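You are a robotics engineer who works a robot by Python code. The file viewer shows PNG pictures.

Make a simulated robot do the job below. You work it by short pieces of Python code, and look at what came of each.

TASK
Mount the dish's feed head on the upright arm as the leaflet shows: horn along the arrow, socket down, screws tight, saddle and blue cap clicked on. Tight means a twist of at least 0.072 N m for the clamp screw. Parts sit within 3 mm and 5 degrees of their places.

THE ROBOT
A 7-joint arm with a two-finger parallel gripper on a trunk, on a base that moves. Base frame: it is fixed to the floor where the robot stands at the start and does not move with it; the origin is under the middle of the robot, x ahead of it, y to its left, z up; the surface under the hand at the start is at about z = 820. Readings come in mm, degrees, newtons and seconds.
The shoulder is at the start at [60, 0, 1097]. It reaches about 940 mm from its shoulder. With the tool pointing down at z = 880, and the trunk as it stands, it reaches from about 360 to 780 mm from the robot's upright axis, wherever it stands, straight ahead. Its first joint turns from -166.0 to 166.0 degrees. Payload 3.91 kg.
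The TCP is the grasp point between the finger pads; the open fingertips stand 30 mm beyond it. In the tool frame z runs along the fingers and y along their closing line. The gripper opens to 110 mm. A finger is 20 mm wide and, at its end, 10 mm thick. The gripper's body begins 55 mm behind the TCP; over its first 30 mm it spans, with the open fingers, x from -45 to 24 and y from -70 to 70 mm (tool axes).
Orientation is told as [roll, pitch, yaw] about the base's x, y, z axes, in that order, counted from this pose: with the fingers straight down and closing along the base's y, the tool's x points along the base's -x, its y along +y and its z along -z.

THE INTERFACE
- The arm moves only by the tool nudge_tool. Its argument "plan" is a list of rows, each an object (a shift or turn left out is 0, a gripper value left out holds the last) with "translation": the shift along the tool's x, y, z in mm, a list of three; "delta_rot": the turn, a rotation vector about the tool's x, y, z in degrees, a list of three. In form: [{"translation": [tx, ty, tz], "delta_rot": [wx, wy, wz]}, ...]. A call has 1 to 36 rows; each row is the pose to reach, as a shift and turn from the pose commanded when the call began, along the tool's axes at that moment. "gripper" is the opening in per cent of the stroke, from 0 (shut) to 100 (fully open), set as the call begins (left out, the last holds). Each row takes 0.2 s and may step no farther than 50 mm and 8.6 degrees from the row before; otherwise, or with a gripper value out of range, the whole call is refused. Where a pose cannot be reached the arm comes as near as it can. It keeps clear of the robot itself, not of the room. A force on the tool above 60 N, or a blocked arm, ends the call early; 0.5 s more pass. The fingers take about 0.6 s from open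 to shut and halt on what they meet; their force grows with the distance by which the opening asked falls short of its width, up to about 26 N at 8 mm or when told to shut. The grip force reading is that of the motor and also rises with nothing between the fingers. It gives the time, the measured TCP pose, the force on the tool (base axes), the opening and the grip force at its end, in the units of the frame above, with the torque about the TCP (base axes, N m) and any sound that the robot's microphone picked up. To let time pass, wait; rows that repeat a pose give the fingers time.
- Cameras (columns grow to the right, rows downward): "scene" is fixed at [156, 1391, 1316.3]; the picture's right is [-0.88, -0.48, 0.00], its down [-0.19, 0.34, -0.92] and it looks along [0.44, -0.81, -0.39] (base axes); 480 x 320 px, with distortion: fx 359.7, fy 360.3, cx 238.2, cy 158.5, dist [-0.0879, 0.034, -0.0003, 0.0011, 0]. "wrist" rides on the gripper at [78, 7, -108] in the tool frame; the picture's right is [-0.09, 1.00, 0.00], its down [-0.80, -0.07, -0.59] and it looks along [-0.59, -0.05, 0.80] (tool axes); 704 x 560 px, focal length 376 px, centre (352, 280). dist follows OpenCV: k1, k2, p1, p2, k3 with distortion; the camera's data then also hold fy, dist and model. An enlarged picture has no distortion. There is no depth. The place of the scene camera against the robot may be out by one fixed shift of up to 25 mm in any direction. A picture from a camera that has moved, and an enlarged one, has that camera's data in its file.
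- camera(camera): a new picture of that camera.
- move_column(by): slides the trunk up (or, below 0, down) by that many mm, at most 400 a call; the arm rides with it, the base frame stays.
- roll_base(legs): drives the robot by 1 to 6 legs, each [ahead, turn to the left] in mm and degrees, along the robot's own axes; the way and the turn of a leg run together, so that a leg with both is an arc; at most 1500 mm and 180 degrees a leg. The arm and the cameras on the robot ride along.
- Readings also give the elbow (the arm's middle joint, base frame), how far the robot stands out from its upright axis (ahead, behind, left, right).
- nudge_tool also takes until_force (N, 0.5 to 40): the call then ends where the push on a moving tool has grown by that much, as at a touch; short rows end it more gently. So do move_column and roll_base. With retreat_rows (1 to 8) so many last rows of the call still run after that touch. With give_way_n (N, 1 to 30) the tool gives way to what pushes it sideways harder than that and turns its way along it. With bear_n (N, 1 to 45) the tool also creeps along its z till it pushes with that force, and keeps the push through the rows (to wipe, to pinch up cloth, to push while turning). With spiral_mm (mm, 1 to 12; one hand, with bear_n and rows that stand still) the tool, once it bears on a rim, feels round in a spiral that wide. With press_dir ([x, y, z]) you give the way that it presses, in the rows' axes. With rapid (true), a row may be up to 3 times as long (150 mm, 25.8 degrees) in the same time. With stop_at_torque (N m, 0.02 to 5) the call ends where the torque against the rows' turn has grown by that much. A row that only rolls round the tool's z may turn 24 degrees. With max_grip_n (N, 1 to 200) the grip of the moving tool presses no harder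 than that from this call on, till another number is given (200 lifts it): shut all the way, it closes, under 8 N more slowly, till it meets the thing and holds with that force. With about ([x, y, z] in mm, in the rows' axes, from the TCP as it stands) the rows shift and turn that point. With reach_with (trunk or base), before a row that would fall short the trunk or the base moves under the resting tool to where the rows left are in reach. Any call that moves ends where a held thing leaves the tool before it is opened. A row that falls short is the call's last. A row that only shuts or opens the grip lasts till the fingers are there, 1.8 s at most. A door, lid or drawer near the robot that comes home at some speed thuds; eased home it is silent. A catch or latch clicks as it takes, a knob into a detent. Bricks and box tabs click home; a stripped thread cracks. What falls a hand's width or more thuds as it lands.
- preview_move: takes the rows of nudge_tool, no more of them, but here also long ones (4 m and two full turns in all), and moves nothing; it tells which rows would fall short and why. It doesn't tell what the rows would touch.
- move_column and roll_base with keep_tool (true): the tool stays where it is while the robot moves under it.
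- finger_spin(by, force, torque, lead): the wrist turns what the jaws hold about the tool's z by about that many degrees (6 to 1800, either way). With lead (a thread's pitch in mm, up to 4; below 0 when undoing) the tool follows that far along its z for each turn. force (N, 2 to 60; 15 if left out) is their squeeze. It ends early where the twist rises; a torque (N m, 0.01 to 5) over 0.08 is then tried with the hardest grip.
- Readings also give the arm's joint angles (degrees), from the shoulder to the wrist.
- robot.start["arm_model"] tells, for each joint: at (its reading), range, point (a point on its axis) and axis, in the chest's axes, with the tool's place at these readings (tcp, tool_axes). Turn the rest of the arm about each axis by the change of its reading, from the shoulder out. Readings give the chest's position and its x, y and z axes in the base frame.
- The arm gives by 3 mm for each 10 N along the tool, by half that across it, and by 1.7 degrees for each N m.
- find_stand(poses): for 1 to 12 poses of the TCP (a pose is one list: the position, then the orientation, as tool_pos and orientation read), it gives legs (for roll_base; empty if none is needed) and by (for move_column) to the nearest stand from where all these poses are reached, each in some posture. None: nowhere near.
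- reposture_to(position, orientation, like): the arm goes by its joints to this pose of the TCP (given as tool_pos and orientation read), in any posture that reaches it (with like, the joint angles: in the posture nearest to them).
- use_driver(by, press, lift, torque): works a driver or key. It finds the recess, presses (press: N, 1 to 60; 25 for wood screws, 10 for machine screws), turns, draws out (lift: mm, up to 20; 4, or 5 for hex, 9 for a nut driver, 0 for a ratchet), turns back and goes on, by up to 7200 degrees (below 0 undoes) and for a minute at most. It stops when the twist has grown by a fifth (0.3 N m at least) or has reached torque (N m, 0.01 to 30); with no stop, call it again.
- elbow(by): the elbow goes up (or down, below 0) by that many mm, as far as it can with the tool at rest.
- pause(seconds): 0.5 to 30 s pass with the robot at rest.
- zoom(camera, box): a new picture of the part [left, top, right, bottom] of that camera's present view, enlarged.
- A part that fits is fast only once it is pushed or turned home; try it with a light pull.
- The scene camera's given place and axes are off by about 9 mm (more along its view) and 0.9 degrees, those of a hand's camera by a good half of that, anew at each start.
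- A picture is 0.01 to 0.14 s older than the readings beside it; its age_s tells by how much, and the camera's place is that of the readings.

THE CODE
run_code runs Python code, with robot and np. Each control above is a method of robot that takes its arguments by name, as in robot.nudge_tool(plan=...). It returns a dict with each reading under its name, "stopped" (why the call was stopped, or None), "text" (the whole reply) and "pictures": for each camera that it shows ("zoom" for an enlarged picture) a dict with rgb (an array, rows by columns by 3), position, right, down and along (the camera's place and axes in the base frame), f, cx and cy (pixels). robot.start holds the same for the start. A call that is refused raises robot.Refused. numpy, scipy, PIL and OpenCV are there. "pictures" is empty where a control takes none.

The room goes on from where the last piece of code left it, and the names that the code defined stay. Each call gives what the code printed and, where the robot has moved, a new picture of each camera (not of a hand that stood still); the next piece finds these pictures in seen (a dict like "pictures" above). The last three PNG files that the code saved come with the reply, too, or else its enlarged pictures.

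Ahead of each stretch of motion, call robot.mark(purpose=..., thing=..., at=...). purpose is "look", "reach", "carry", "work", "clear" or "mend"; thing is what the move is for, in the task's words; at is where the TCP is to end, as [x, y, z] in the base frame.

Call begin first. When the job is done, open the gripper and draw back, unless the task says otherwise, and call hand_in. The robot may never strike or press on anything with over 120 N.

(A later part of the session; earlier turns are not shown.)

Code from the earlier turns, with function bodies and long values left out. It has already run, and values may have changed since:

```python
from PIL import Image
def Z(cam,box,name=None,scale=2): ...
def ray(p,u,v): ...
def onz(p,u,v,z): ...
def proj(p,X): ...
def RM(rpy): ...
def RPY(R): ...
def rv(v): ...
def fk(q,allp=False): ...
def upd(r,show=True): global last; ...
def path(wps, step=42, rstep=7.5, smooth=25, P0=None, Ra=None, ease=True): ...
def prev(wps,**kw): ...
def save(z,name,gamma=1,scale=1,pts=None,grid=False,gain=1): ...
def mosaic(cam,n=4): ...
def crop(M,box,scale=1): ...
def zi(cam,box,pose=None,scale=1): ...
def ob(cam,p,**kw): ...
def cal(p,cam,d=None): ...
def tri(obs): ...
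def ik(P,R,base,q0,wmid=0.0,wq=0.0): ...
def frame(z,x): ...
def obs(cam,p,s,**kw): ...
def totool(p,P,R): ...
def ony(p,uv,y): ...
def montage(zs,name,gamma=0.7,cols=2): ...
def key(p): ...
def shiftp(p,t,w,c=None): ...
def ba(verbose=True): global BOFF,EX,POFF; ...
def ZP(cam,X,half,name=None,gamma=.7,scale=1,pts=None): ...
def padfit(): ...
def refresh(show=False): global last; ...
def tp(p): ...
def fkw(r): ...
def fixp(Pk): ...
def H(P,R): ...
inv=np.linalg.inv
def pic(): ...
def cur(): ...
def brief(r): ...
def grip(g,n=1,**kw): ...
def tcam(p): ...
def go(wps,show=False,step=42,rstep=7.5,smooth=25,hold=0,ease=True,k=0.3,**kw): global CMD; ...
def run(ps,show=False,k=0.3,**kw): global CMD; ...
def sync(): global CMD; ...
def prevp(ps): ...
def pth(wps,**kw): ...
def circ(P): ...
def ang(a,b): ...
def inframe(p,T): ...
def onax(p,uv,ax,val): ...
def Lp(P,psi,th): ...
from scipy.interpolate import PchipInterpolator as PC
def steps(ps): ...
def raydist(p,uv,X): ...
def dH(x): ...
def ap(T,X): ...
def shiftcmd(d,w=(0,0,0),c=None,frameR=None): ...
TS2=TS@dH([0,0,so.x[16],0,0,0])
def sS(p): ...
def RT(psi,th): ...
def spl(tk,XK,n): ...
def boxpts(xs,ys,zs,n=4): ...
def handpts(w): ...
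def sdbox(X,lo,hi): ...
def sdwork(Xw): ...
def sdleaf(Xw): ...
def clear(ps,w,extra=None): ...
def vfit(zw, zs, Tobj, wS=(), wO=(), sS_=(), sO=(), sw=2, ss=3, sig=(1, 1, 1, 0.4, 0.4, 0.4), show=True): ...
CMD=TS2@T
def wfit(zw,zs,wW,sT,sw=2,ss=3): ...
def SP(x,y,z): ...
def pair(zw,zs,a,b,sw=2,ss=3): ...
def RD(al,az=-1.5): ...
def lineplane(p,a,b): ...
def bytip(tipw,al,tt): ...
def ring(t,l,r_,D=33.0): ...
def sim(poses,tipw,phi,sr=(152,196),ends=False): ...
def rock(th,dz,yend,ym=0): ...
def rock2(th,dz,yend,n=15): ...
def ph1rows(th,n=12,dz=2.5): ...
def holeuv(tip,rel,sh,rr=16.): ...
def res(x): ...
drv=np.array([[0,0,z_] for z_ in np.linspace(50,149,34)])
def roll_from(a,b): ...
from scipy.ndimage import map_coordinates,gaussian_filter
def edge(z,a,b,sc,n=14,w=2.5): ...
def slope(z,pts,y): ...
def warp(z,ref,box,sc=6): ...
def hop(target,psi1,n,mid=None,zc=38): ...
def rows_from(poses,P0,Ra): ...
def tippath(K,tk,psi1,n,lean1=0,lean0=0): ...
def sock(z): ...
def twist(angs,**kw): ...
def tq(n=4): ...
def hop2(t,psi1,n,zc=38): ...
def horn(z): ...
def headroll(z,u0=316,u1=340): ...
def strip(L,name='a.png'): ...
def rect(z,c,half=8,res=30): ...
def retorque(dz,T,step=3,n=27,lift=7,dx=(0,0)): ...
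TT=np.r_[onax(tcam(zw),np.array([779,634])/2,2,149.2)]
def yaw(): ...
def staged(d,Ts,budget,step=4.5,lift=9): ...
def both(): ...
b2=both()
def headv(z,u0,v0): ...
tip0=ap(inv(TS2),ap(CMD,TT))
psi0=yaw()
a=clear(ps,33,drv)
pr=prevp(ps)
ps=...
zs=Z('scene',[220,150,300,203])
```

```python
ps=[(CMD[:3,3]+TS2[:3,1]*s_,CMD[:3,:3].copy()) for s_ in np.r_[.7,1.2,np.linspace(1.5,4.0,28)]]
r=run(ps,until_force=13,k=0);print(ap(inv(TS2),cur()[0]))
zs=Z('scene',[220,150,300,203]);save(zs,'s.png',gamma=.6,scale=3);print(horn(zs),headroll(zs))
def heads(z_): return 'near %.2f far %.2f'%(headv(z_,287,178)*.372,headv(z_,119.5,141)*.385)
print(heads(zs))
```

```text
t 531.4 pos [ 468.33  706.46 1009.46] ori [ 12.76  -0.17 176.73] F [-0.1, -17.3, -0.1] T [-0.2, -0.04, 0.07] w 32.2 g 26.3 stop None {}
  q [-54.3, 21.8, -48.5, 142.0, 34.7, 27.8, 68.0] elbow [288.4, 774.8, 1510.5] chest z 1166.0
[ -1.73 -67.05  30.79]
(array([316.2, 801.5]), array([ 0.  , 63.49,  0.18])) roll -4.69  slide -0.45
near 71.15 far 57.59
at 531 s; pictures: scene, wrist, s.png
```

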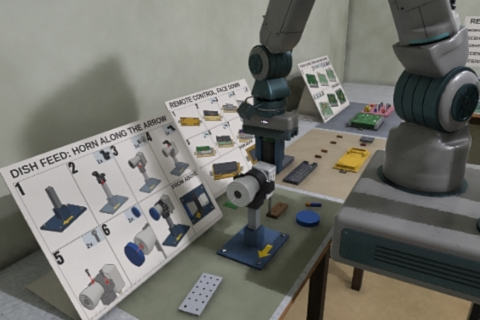

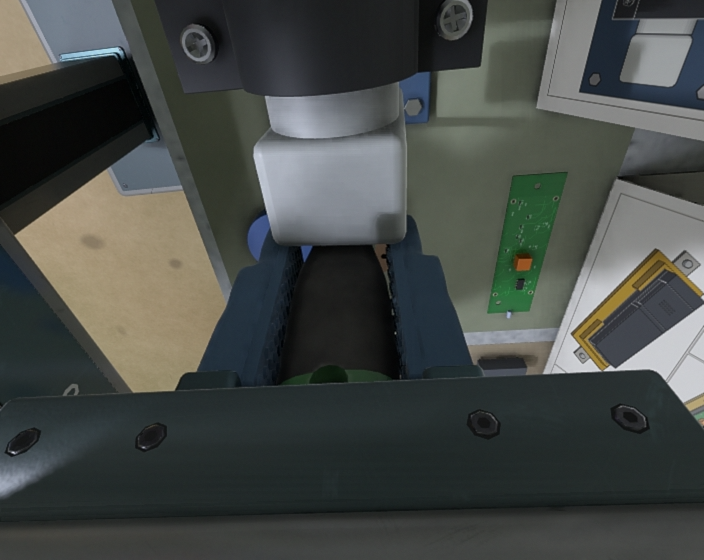

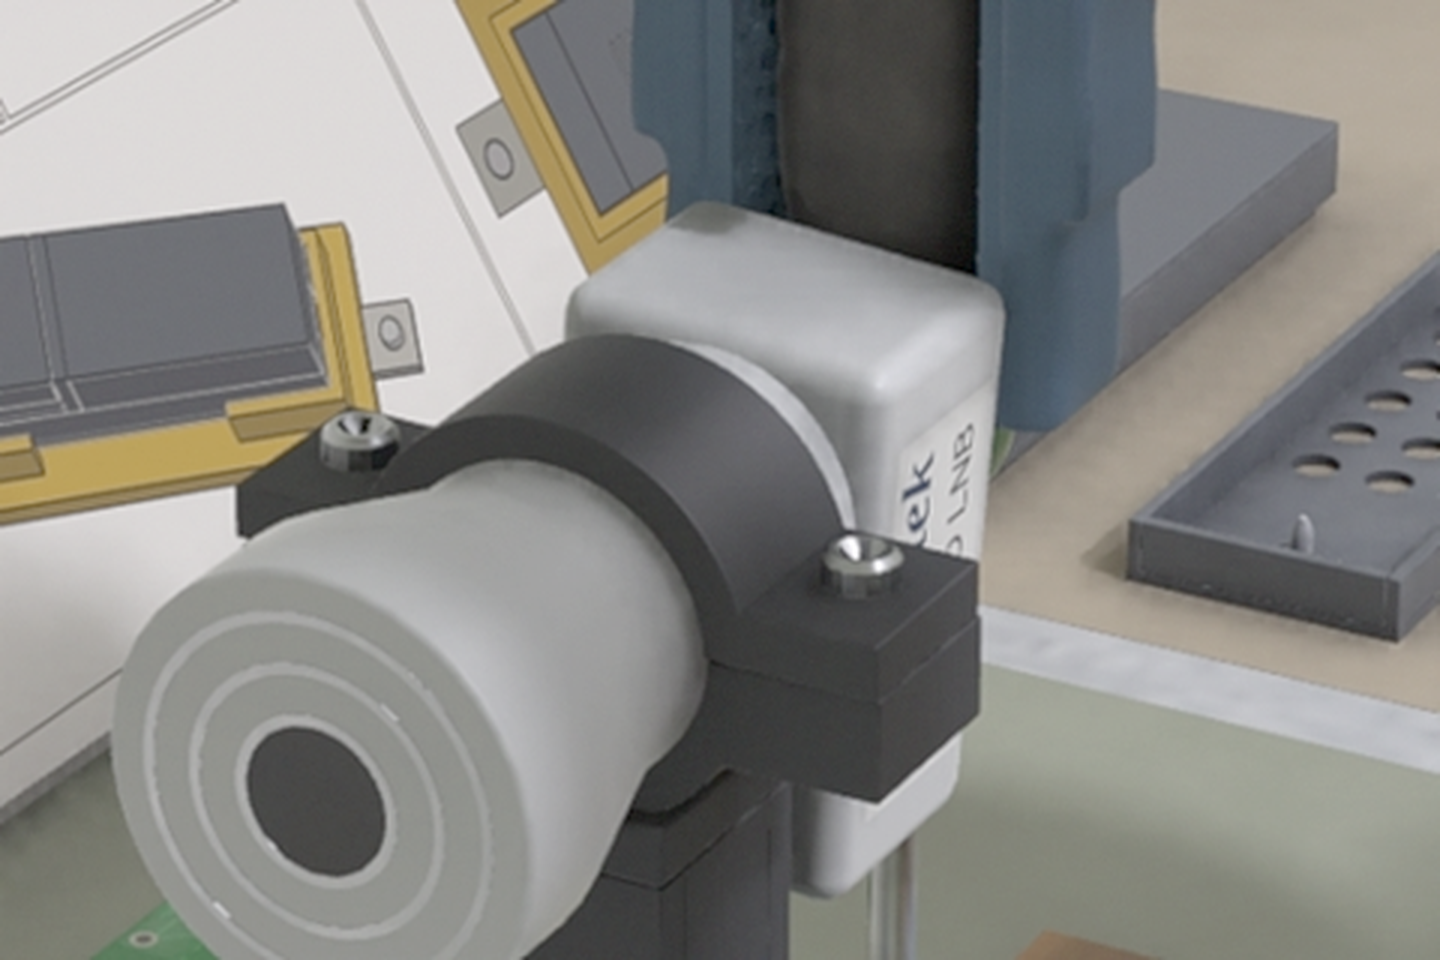

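```python
def both(h=30): return ZP('wrist',SP(-33,0,12),h),ZP('wrist',SP(33,0,12),h)
b1=both(45)
ps=[(CMD[:3,3]+TS2[:3,1]*s_,CMD[:3,:3].copy()) for s_ in np.linspace(.2,1.3,15)]
r=run(ps,until_force=13,k=0)
zs=Z('scene',[220,150,300,203]);save(zs,'s.png',gamma=.6,scale=3);print(horn(zs),headroll(zs),heads(zs))
b3=both(45)
def show(L,name='w.png'): Image.fromarray(np.vstack([np.hstack([rect(b_[i],[x_,0,12],res=22) for b_ in L]) for i,x_ in ((0,-33),(1,33))])).save(name)
show([b2,b1,b3])
```

```text
t 534.7 pos [ 469.32  706.49 1008.56] ori [ 12.63  -0.1  176.83] F [0.6, -17.7, 0.5] T [-0.21, -0.04, 0.12] w 32.2 g 26.0 stop None {}
  q [-54.5, 21.8, -48.5, 141.9, 34.6, 27.8, 68.2] elbow [287.9, 779.6, 1508.1] chest z 1166.0
(array([311.7, 805.1]), array([ 0.  , 64.41,  0.16])) roll -4.69  slide 0.27 near 71.15 far 57.60
at 535 s; pictures: scene, wrist, s.png, w.png
```

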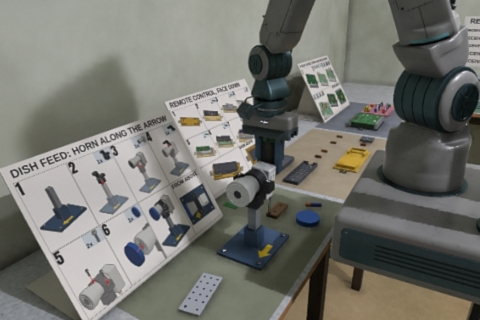

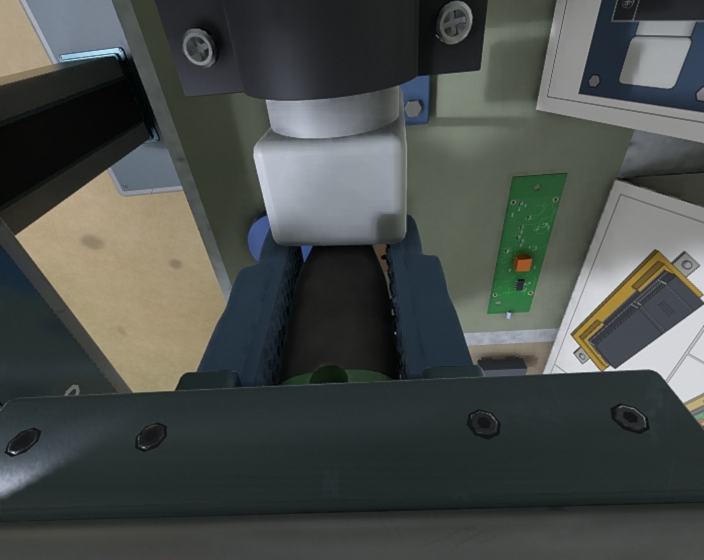

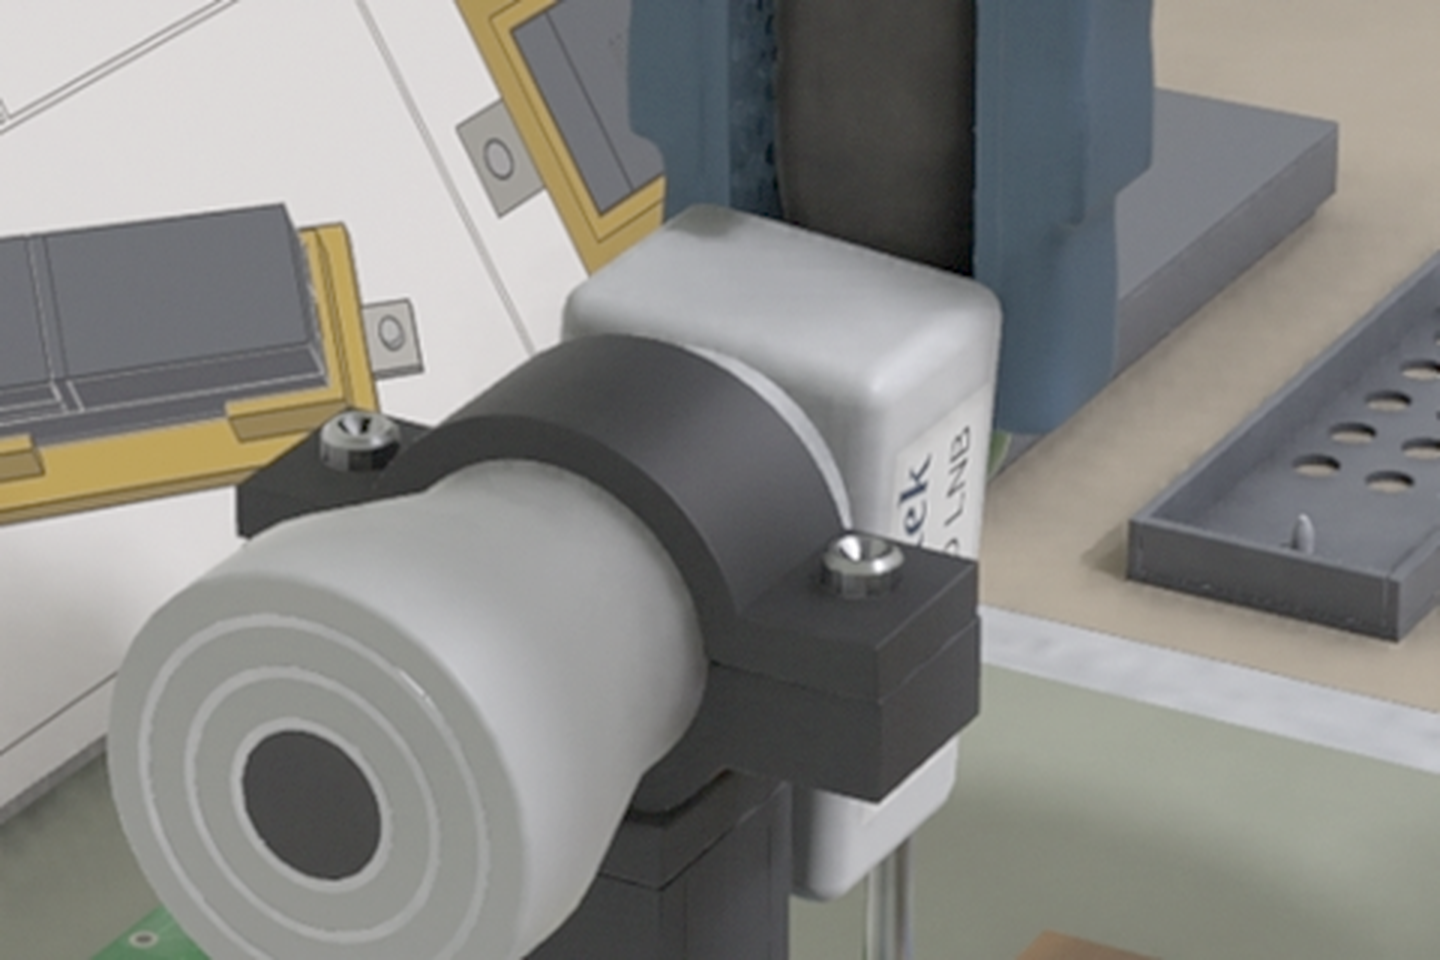

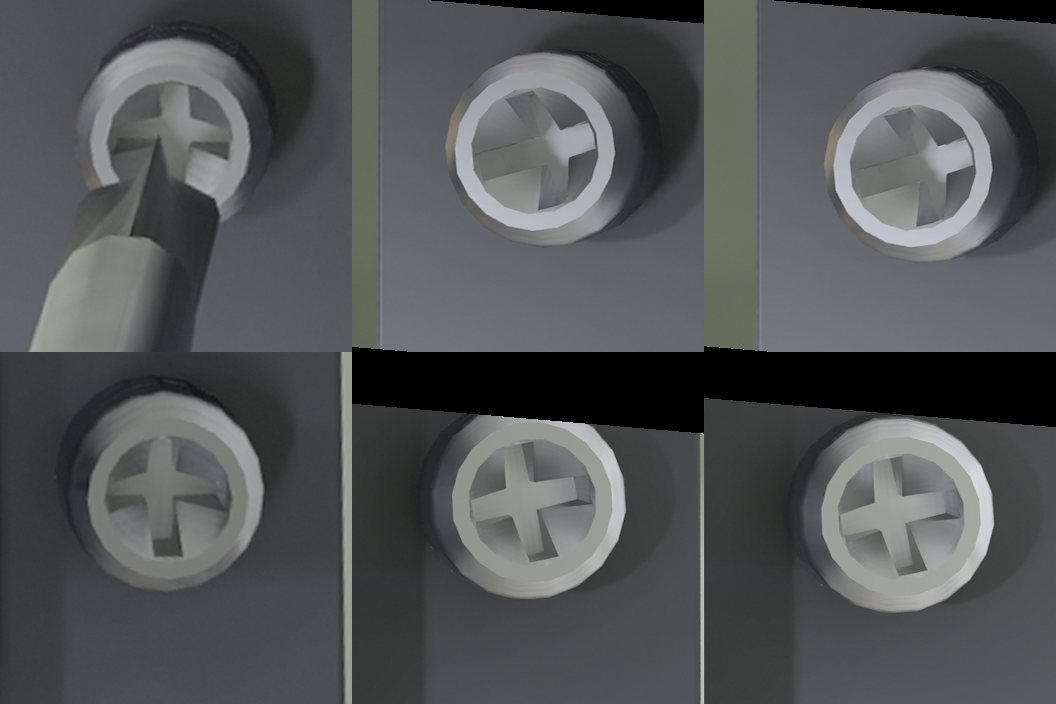

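```python
tip0=ap(inv(TS2),ap(CMD,TT));psi0=np.degrees(np.arctan2(CMD[1,0],CMD[0,0]));print(tip0,psi0)
def tp2(K,tk,n):
    f=PC(tk,np.array(K,float));out=[]
    for k in f(np.linspace(tk[0],tk[-1],n+1)[1:]):
        R_=rv(TS2[:3,1]*k[4])@RT(k[3],90);out.append((ap(TS2,k[:3])-R_@TT,R_))
    return out
ps=tp2([np.r_[tip0,psi0,0],np.r_[tip0+[0,-12,5],psi0+1,0],[10,-80,-70,psi0+22,1],[38,-68,-58,psi0+100,3],[38,-42,-60,psi0+162,4],[32,-35,-60,266.7,4]],[0,2,6,16,24,27],27)
print(steps(ps));a=clear(ps,33,drv);print(np.round(a[:,0]));pr=prevp(ps)
if 'every row is in reach' in pr['text'] and steps(ps)[1]<8.6:
    robot.mark(purpose='mend',thing='feed head: turn it back to socket straight down',at=[float(v) for v in ps[-1][0]])
    r=run(ps,k=1);print(ap(inv(TS2),ap(CMD,TT)))
    zw=ZP('wrist',SP(10,-40,-10),85,'w.png',scale=2)
    zs=Z('scene',[220,150,300,203]);save(zs,'s.png',gamma=.6,scale=3);print(horn(zs),headroll(zs),heads(zs))
```

```text
[  -4.    -58.86 -118.11] 86.59421173202014
(np.float64(14.843759258371172), np.float64(8.36220928988862))
clearance work/leaflet/table [ -0.91 121.77  42.31] [ 0 15  0]
[-1.  4.  6.  8. 18. 23. 23. 22. 21. 20. 20. 20. 20. 20. 20. 19. 18. 17. 17. 16. 16. 16. 16. 16. 14. 12.  9.]
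27 every row is in reach
t 540.6 pos [ 512.54  737.18 1068.96] ori [11.78  4.04 -2.86] F [0.1, 0.1, -1.0] T [-0.01, -0.02, 0.02] w 32.2 g 26.1 stop None {}
  q [-28.6, 14.1, -17.0, 128.7, 7.2, 42.1, -82.4] elbow [285.8, 713.7, 1526.3] chest z 1165.2
[ 30.89 -35.86 -58.58]
(array([314.4, 803.2]), array([-0.  , 63.86,  0.15])) roll -4.77  slide 0.56 near 71.11 far 57.58
at 541 s; pictures: scene, wrist, w.png, s.png
```

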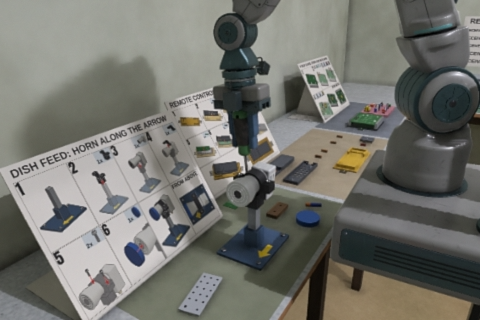

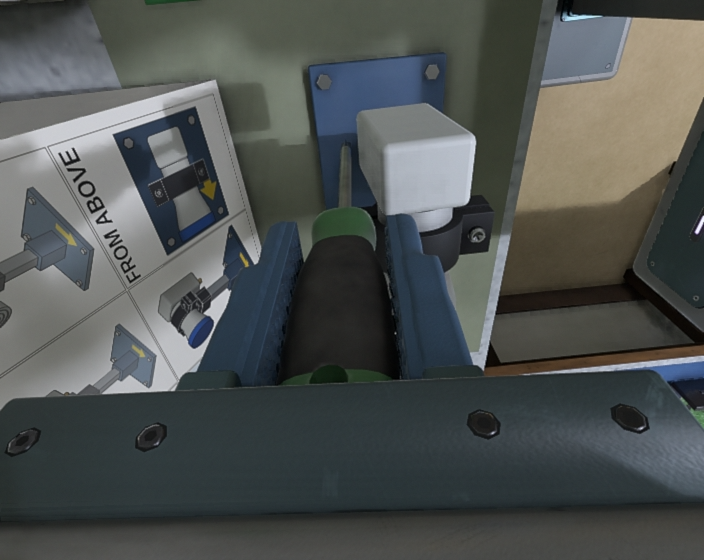

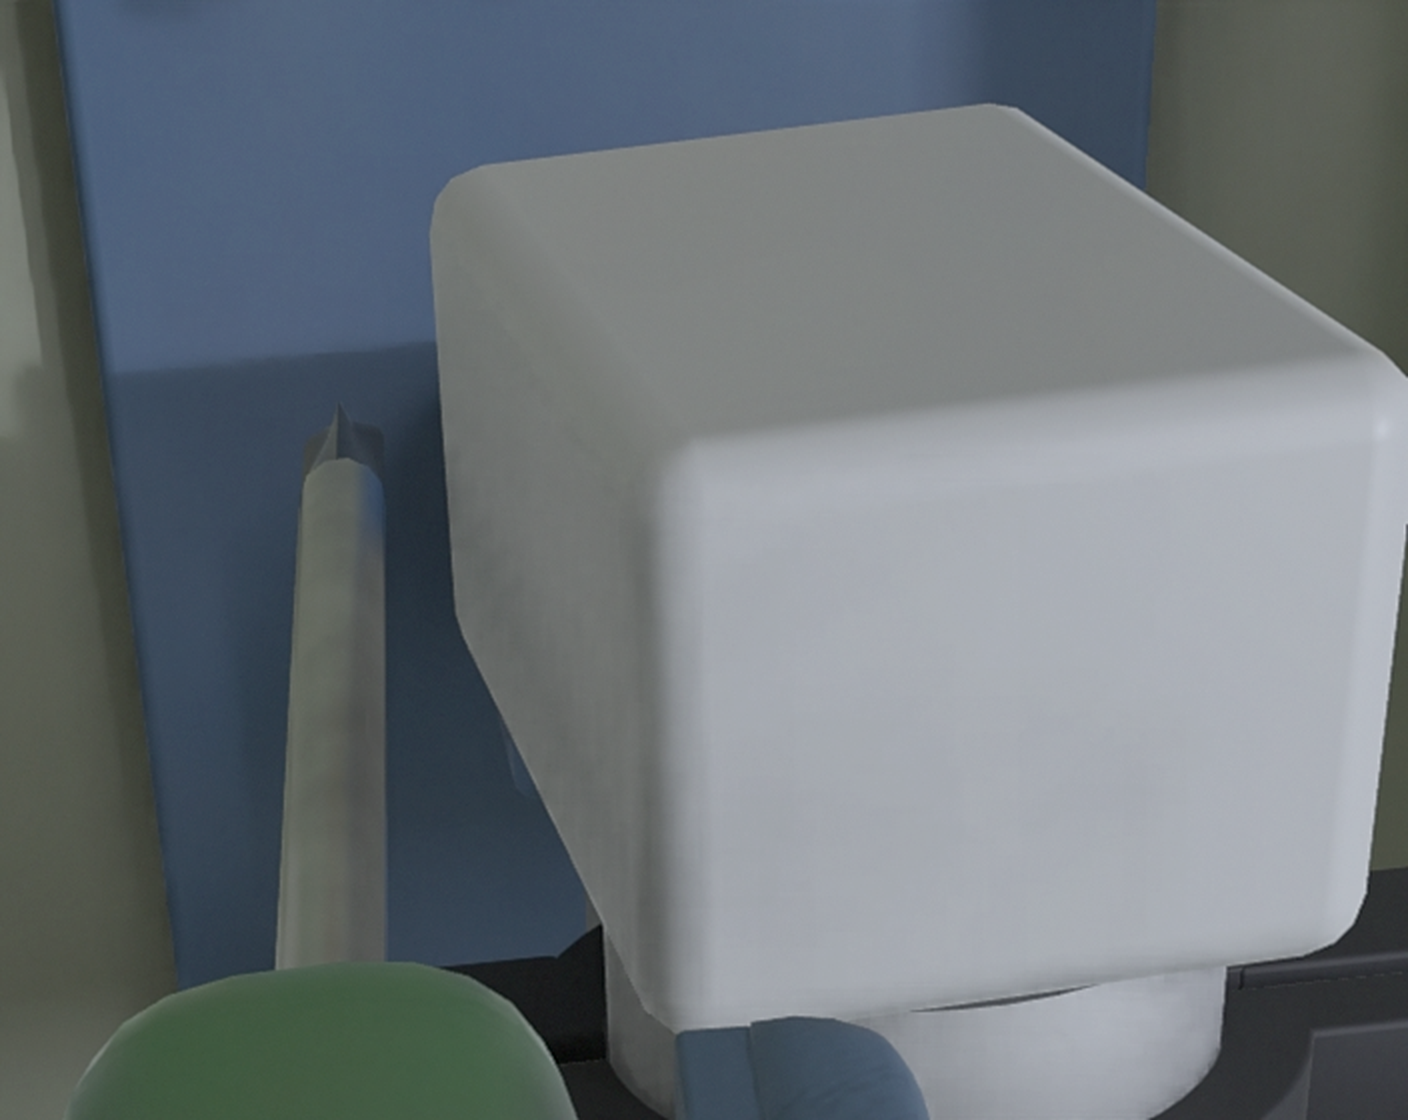

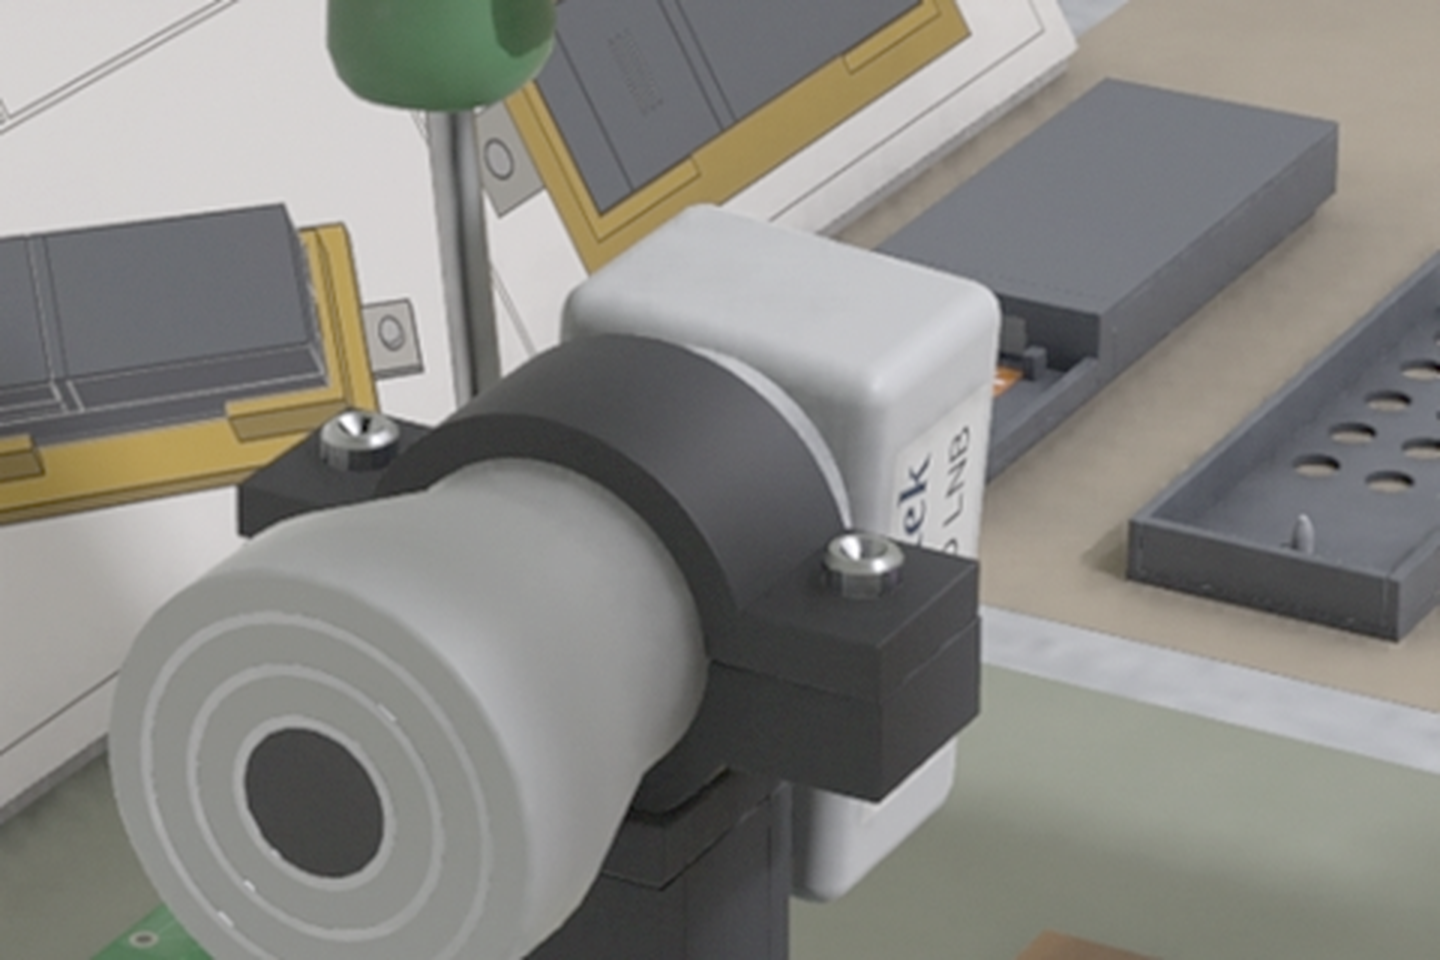

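```python
ps=[(CMD[:3,3]-TS2[:3,0]*s_,CMD[:3,:3].copy()) for s_ in np.r_[2.5,5,7,8.3,9.2,np.linspace(9.8,11.8,16)]]
r=run(ps,until_force=9,k=0)
zw=ZP('wrist',SP(10,-40,-10),85,'w.png',scale=1)
zs=Z('scene',[220,150,300,203]);save(zs,'s.png',gamma=.6,scale=3);print(horn(zs),headroll(zs),heads(zs))
```

```text
t 545.1 pos [ 503.79  738.38 1066.98] ori [11.64  2.92 -3.04] F [5.0, -1.2, -0.7] T [-0.18, -0.6, -0.02] w 32.1 g 25.7 stop None {}
  q [-29.5, 12.6, -16.9, 131.1, 6.4, 39.9, -80.7] elbow [278.2, 712.1, 1530.2] chest z 1165.2
(array([314.4, 802.9]), array([ 0.  , 63.86,  0.18])) roll -4.18  slide 0.45 near 71.11 far 57.57
at 546 s; pictures: scene, wrist, w.png, s.png
```

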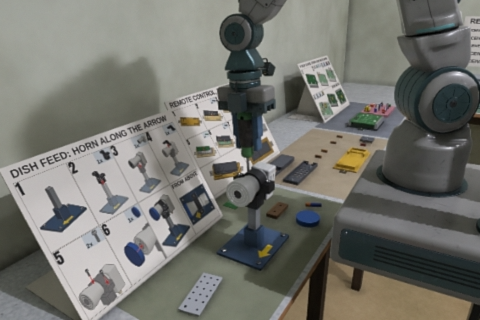

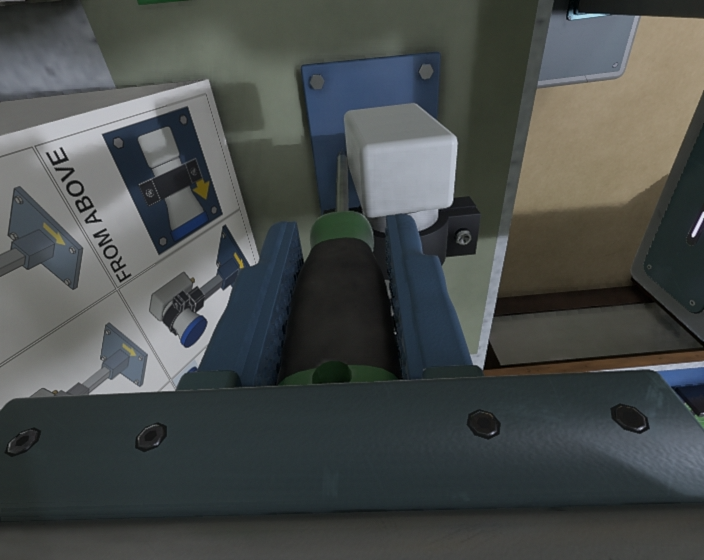

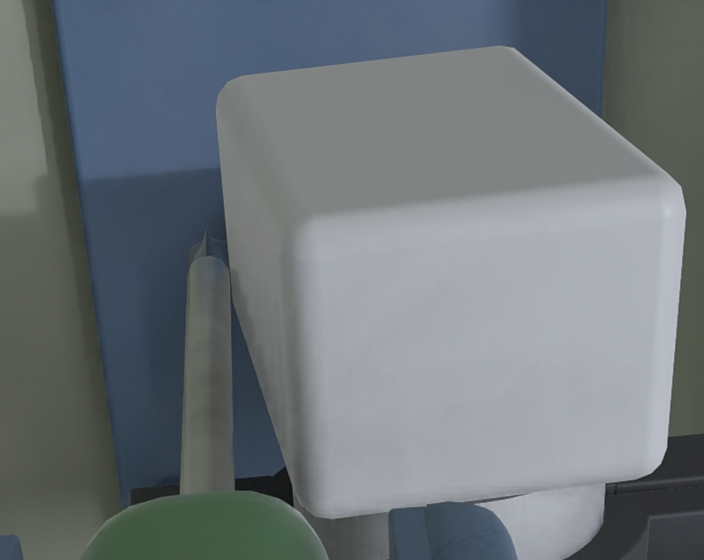

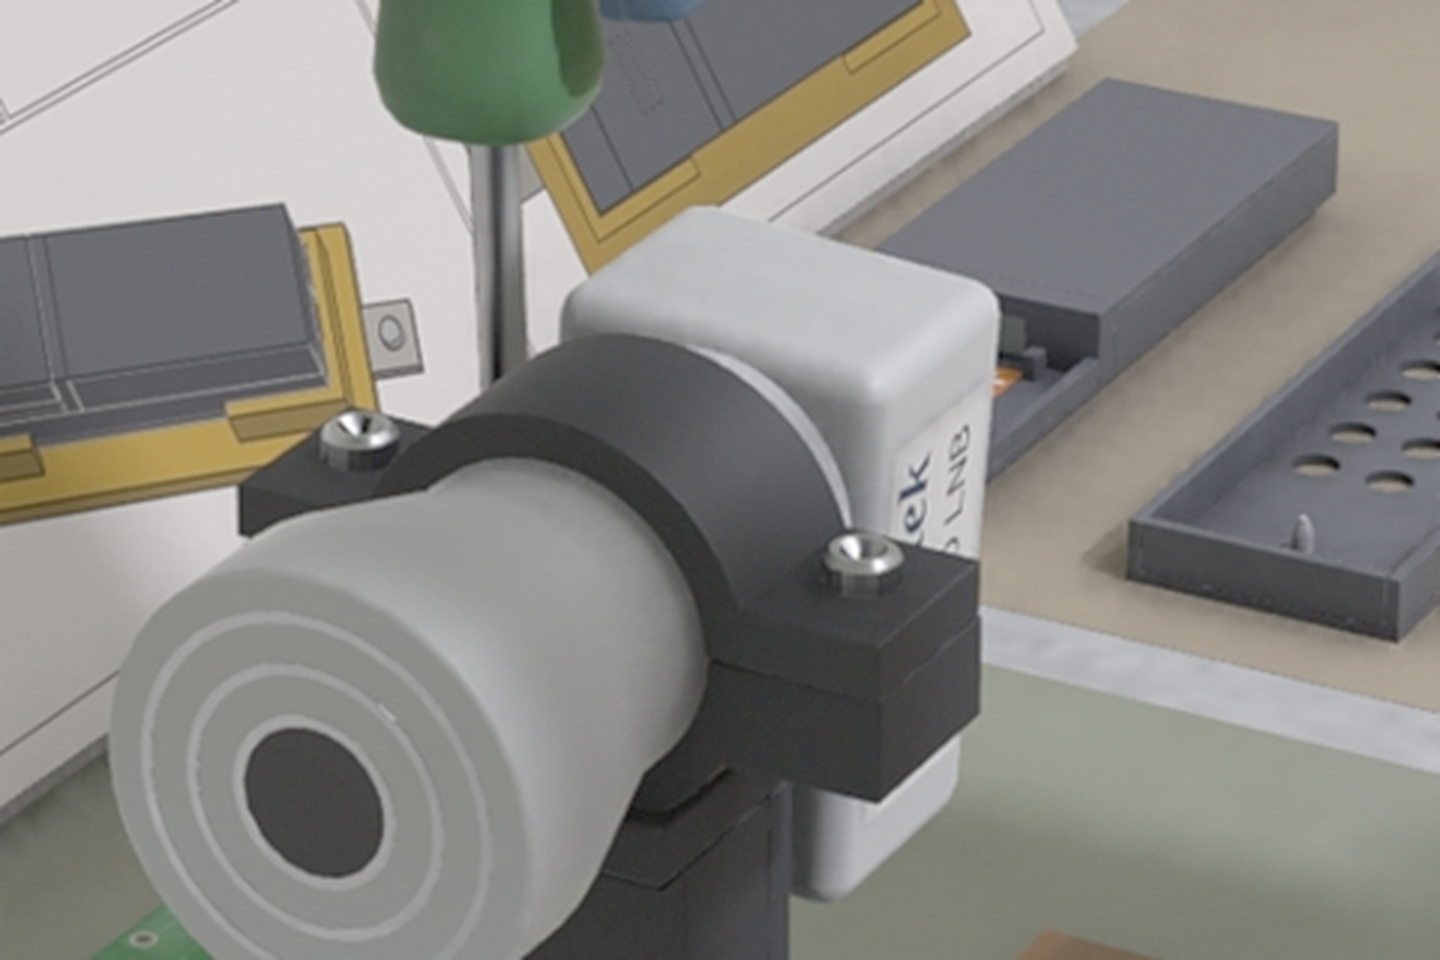

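```python
TT=np.array([-6,-1,149.2]);tip0=ap(inv(TS2),ap(CMD,TT));psi0=np.degrees(np.arctan2(CMD[1,0],CMD[0,0]))%360;print(tip0,psi0)
ps=tp2([np.r_[tip0,psi0,4],[33,-32,-56,psi0,4],[35,-32,-10,psi0,2],[32,-32,32,psi0,0],[20,-31,35,psi0,0],[16,-31,31,psi0,0]],[0,2,4.5,7,9,10],10)
print(steps(ps));a=clear(ps,33,drv+[-6,0,0]);print(np.round(a[:,0]))
robot.mark(purpose='mend',thing='feed head: turn it back to socket straight down',at=[float(v) for v in ps[-1][0]])
r=run(ps,k=1);print(ap(inv(TS2),ap(CMD,TT)))
zw=ZP('wrist',SP(10,-30,25),60,'w.png',scale=2)
zs=Z('scene',[220,150,300,203]);save(zs,'s.png',gamma=.6,scale=3);print(horn(zs),headroll(zs),heads(zs))
```

```text
[ 19.13 -28.5  -58.62] 266.81676108550556
(np.float64(23.162349261208835), np.float64(1.0240000000000002))
clearance work/leaflet/table [  5.13 129.08 101.04] [0 1 0]
[ 5. 10. 11. 12. 12. 11. 11.  9.  9.  5.]
t 548.2 pos [ 487.1   734.03 1158.57] ori [12.25 -0.24 -3.02] F [-0.5, -0.2, -1.1] T [-0.02, 0.02, 0.0] w 32.1 g 26.1 stop None {}
  q [-30.1, -1.2, -16.0, 128.8, 0.0, 52.2, -74.4] elbow [195.0, 668.7, 1547.8] chest z 1165.2
[ 16.87 -31.79  30.73]
(array([314.7, 803. ]), array([ 0.  , 63.81,  0.15])) roll -4.38  slide 0.45 near 71.11 far 57.57
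at 548 s; pictures: scene, wrist, w.png, s.png
```

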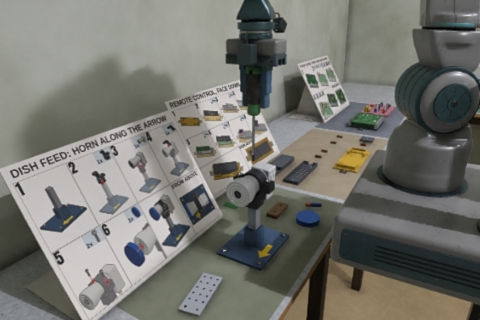

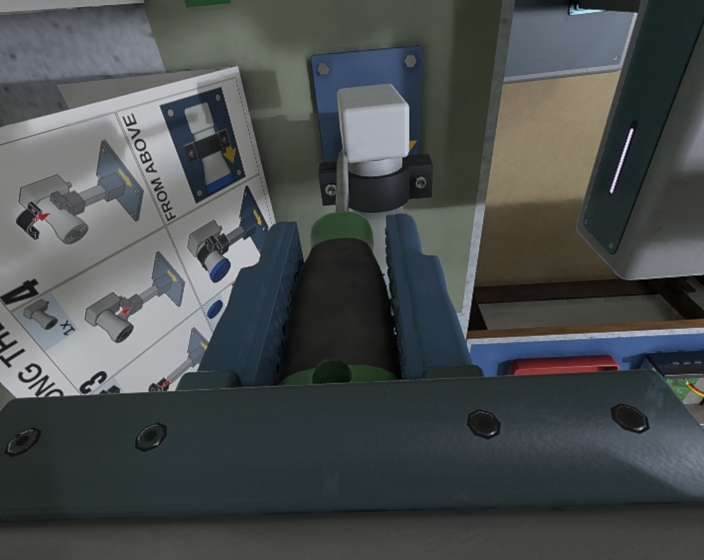

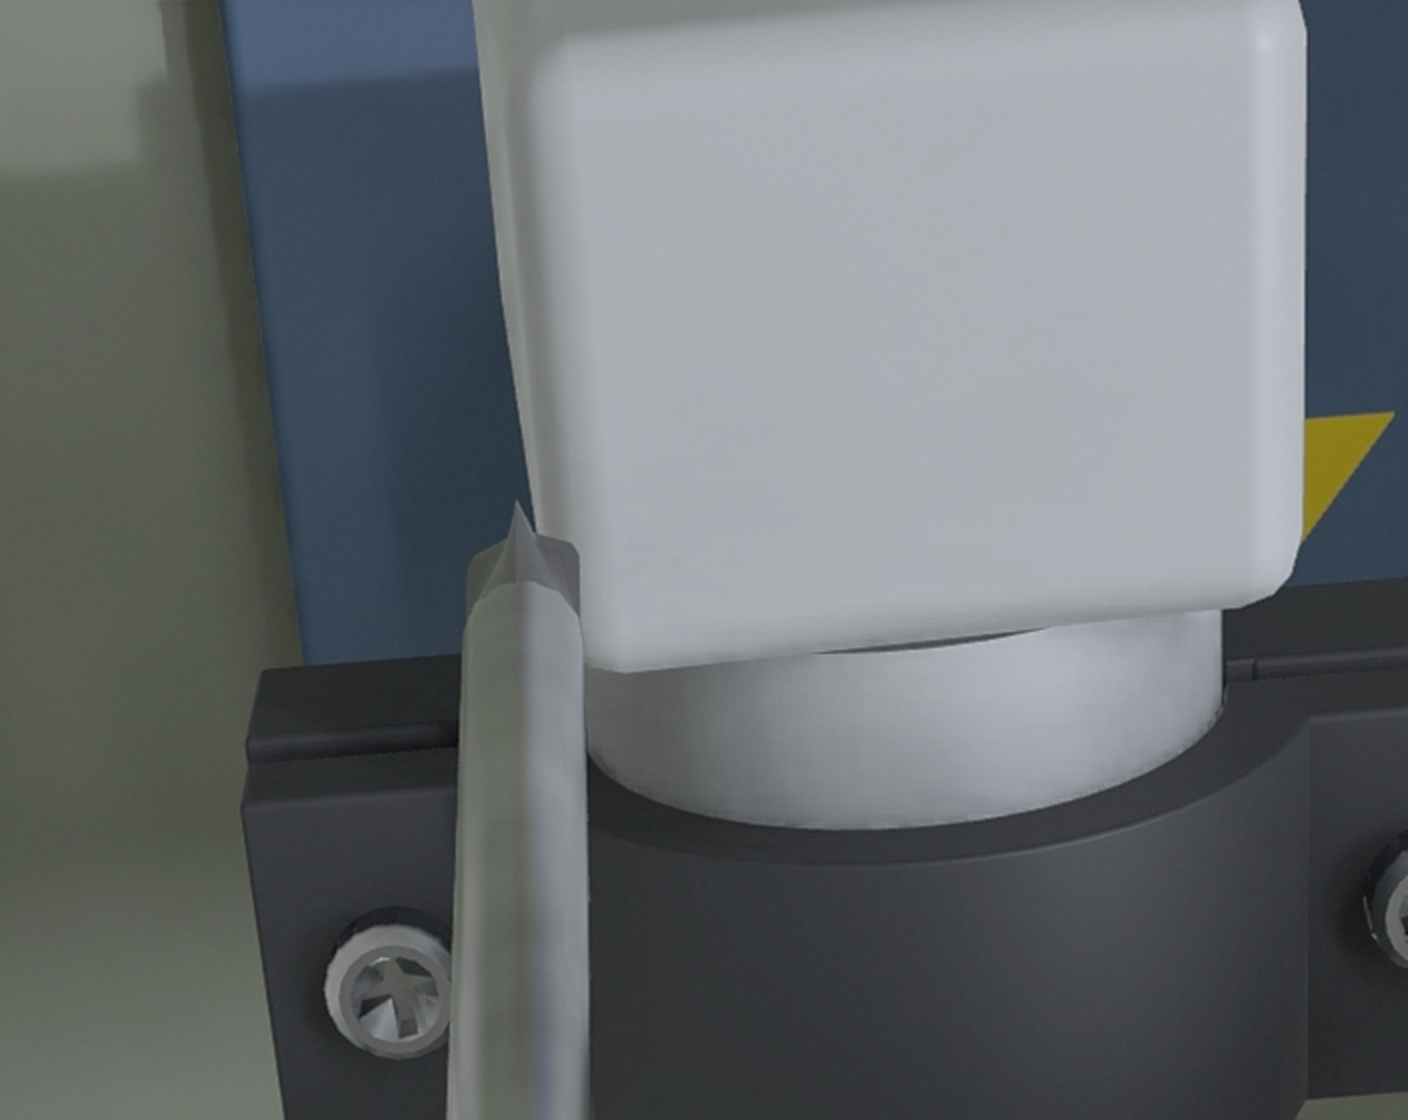

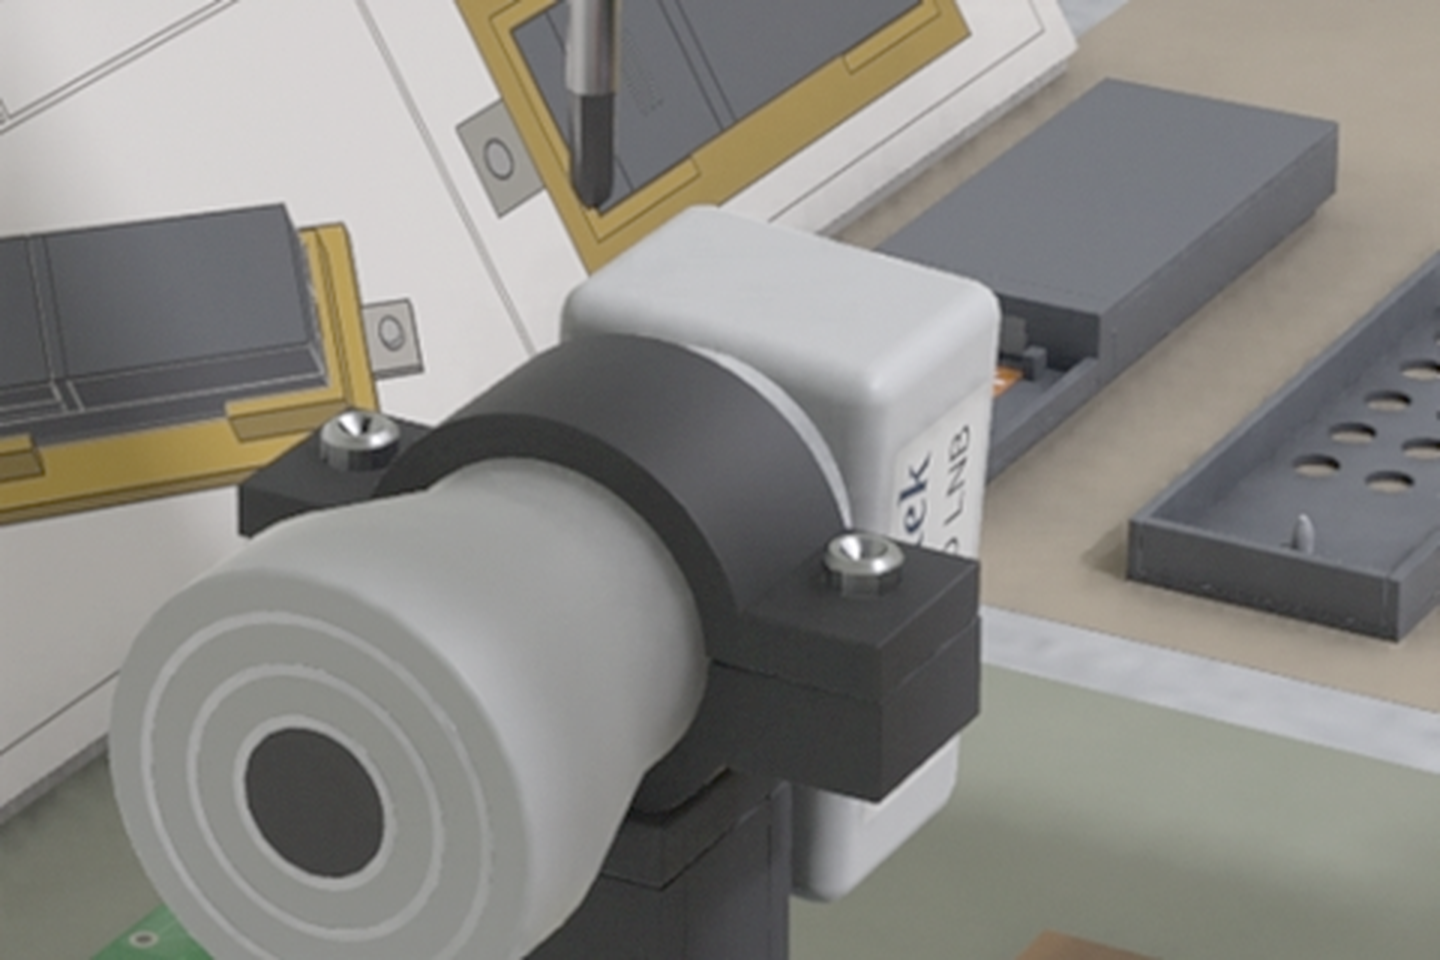

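```python
Xt,e1=pair(zw,zs,(524,545),(595,207));Xh,e2=pair(zw,zs,(397,1000),(360,424));print(Xt,e1,Xh,e2)
P,R=tp(zw);print(R.T@(ap(TS2,Xt)-P));TT=np.r_[onax(tcam(zw),np.array([524,545])/2,2,149.2)];print(TT)
Xt_=Xt-(Xh-[33,0,12.3]);print(Xt_)
d=TS2[:3,:3]@(np.array([15.5,-28,25.5])-Xt_);print(d)
ps=[(CMD[:3,3]+d*np.array(w_),CMD[:3,:3].copy()) for w_ in ([.6,.6,.2],[1,1,.6],[1,1,1])]
ps+=[(ps[-1][0]+[0.06*i,0,-min(i,4)*1.2],ps[-1][1]) for i in range(1,17)]
r=run(ps,bear_n=25)
zw=ZP('wrist',SP(10,-30,25),60,'w.png',scale=1)
zs=Z('scene',[220,150,300,203]);save(zs,'s.png',gamma=.6,scale=3);print(horn(zs),headroll(zs),heads(zs))
```

```text
[ 19.9  -33.34  30.38] [ 0.07 -0.14 -0.04] [32.04  0.63 12.66] [ 0.23 -0.4  -0.15]
[ -4.45  -4.03 149.55]
[ -4.26  -3.87 149.2 ]
[ 20.86 -33.97  30.02]
[-5.01  6.27 -4.52]
t 552.1 pos [ 486.22  741.29 1151.98] ori [12.24 -1.14 -3.12] F [0.3, -0.4, 24.7] T [-0.08, -0.23, -0.03] w 32.0 g 25.3 stop None {}
  q [-30.7, -1.1, -15.1, 129.9, -0.4, 50.1, -72.7] elbow [196.2, 670.2, 1545.5] chest z 1165.5
(array([313.4, 801.4]), array([ 0.  , 64.06,  0.46])) roll -3.59  slide 0.71 near 71.10 far 57.57
at 552 s; pictures: scene, wrist, w.png, s.png
```

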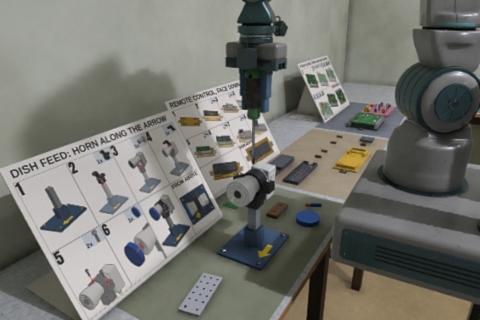

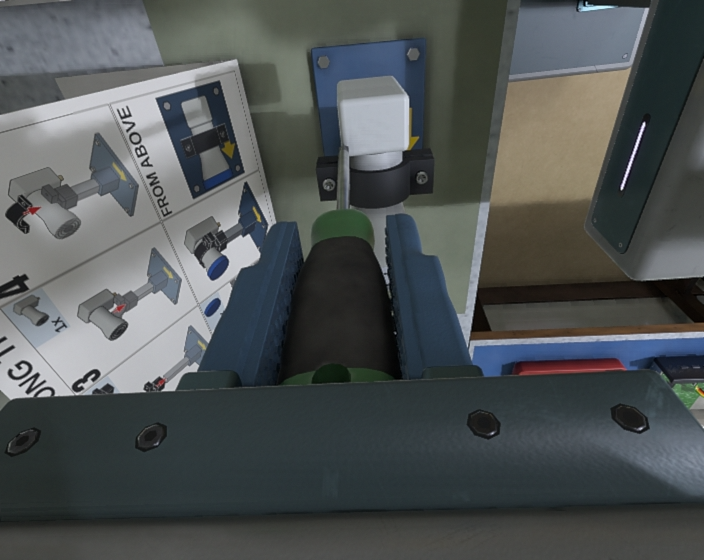

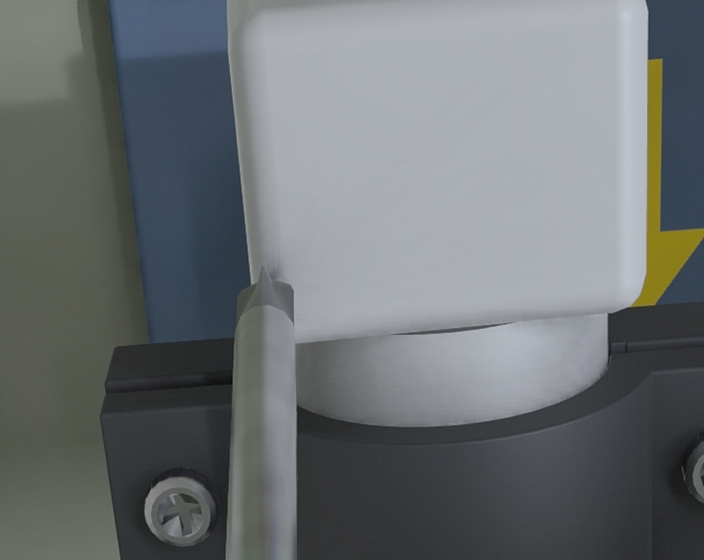

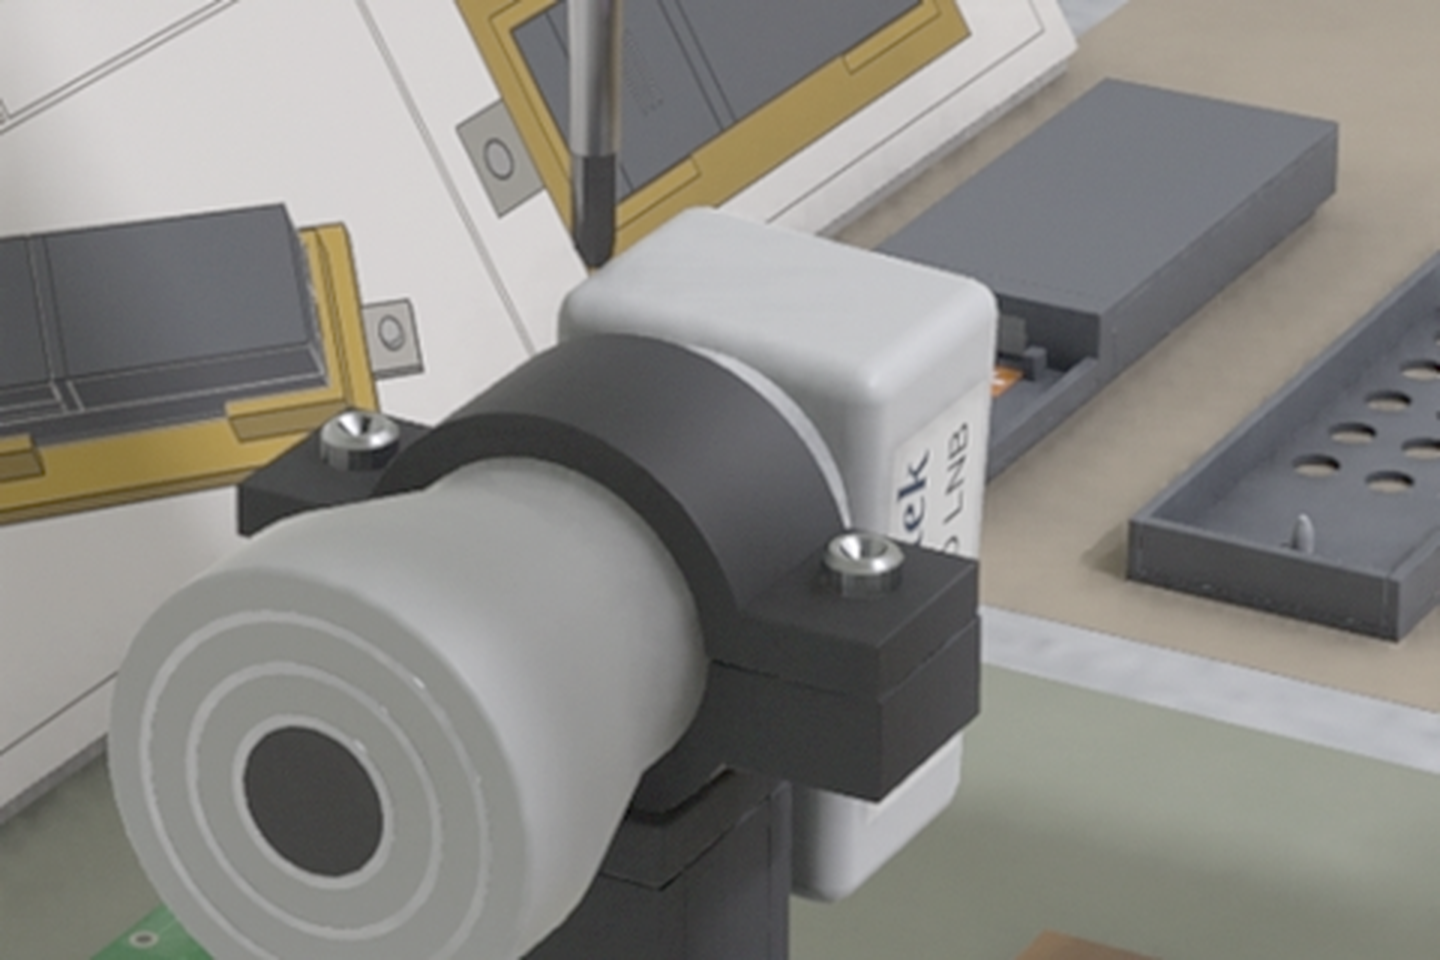

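```python
r=upd(robot.pause(seconds=5),False);brief(r)
zw=ZP('wrist',SP(10,-30,25),60,'w.png',scale=1)
zs=Z('scene',[220,150,300,203]);save(zs,'s.png',gamma=.6,scale=3);print(horn(zs),headroll(zs),heads(zs))
```

```text
t 557.1 pos [ 486.23  741.42 1151.89] ori [12.31 -1.2  -3.12] F [0.2, -0.8, 25.8] T [-0.07, -0.25, 0.04] w 32.0 g 25.6 stop None {'mean force': [0.49, -1.35, 24.7]}
(array([312.5, 801.5]), array([ 0.  , 64.24,  0.53])) roll -3.44  slide 0.91 near 71.10 far 57.57
at 557 s; pictures: scene, wrist, w.png, s.png
```

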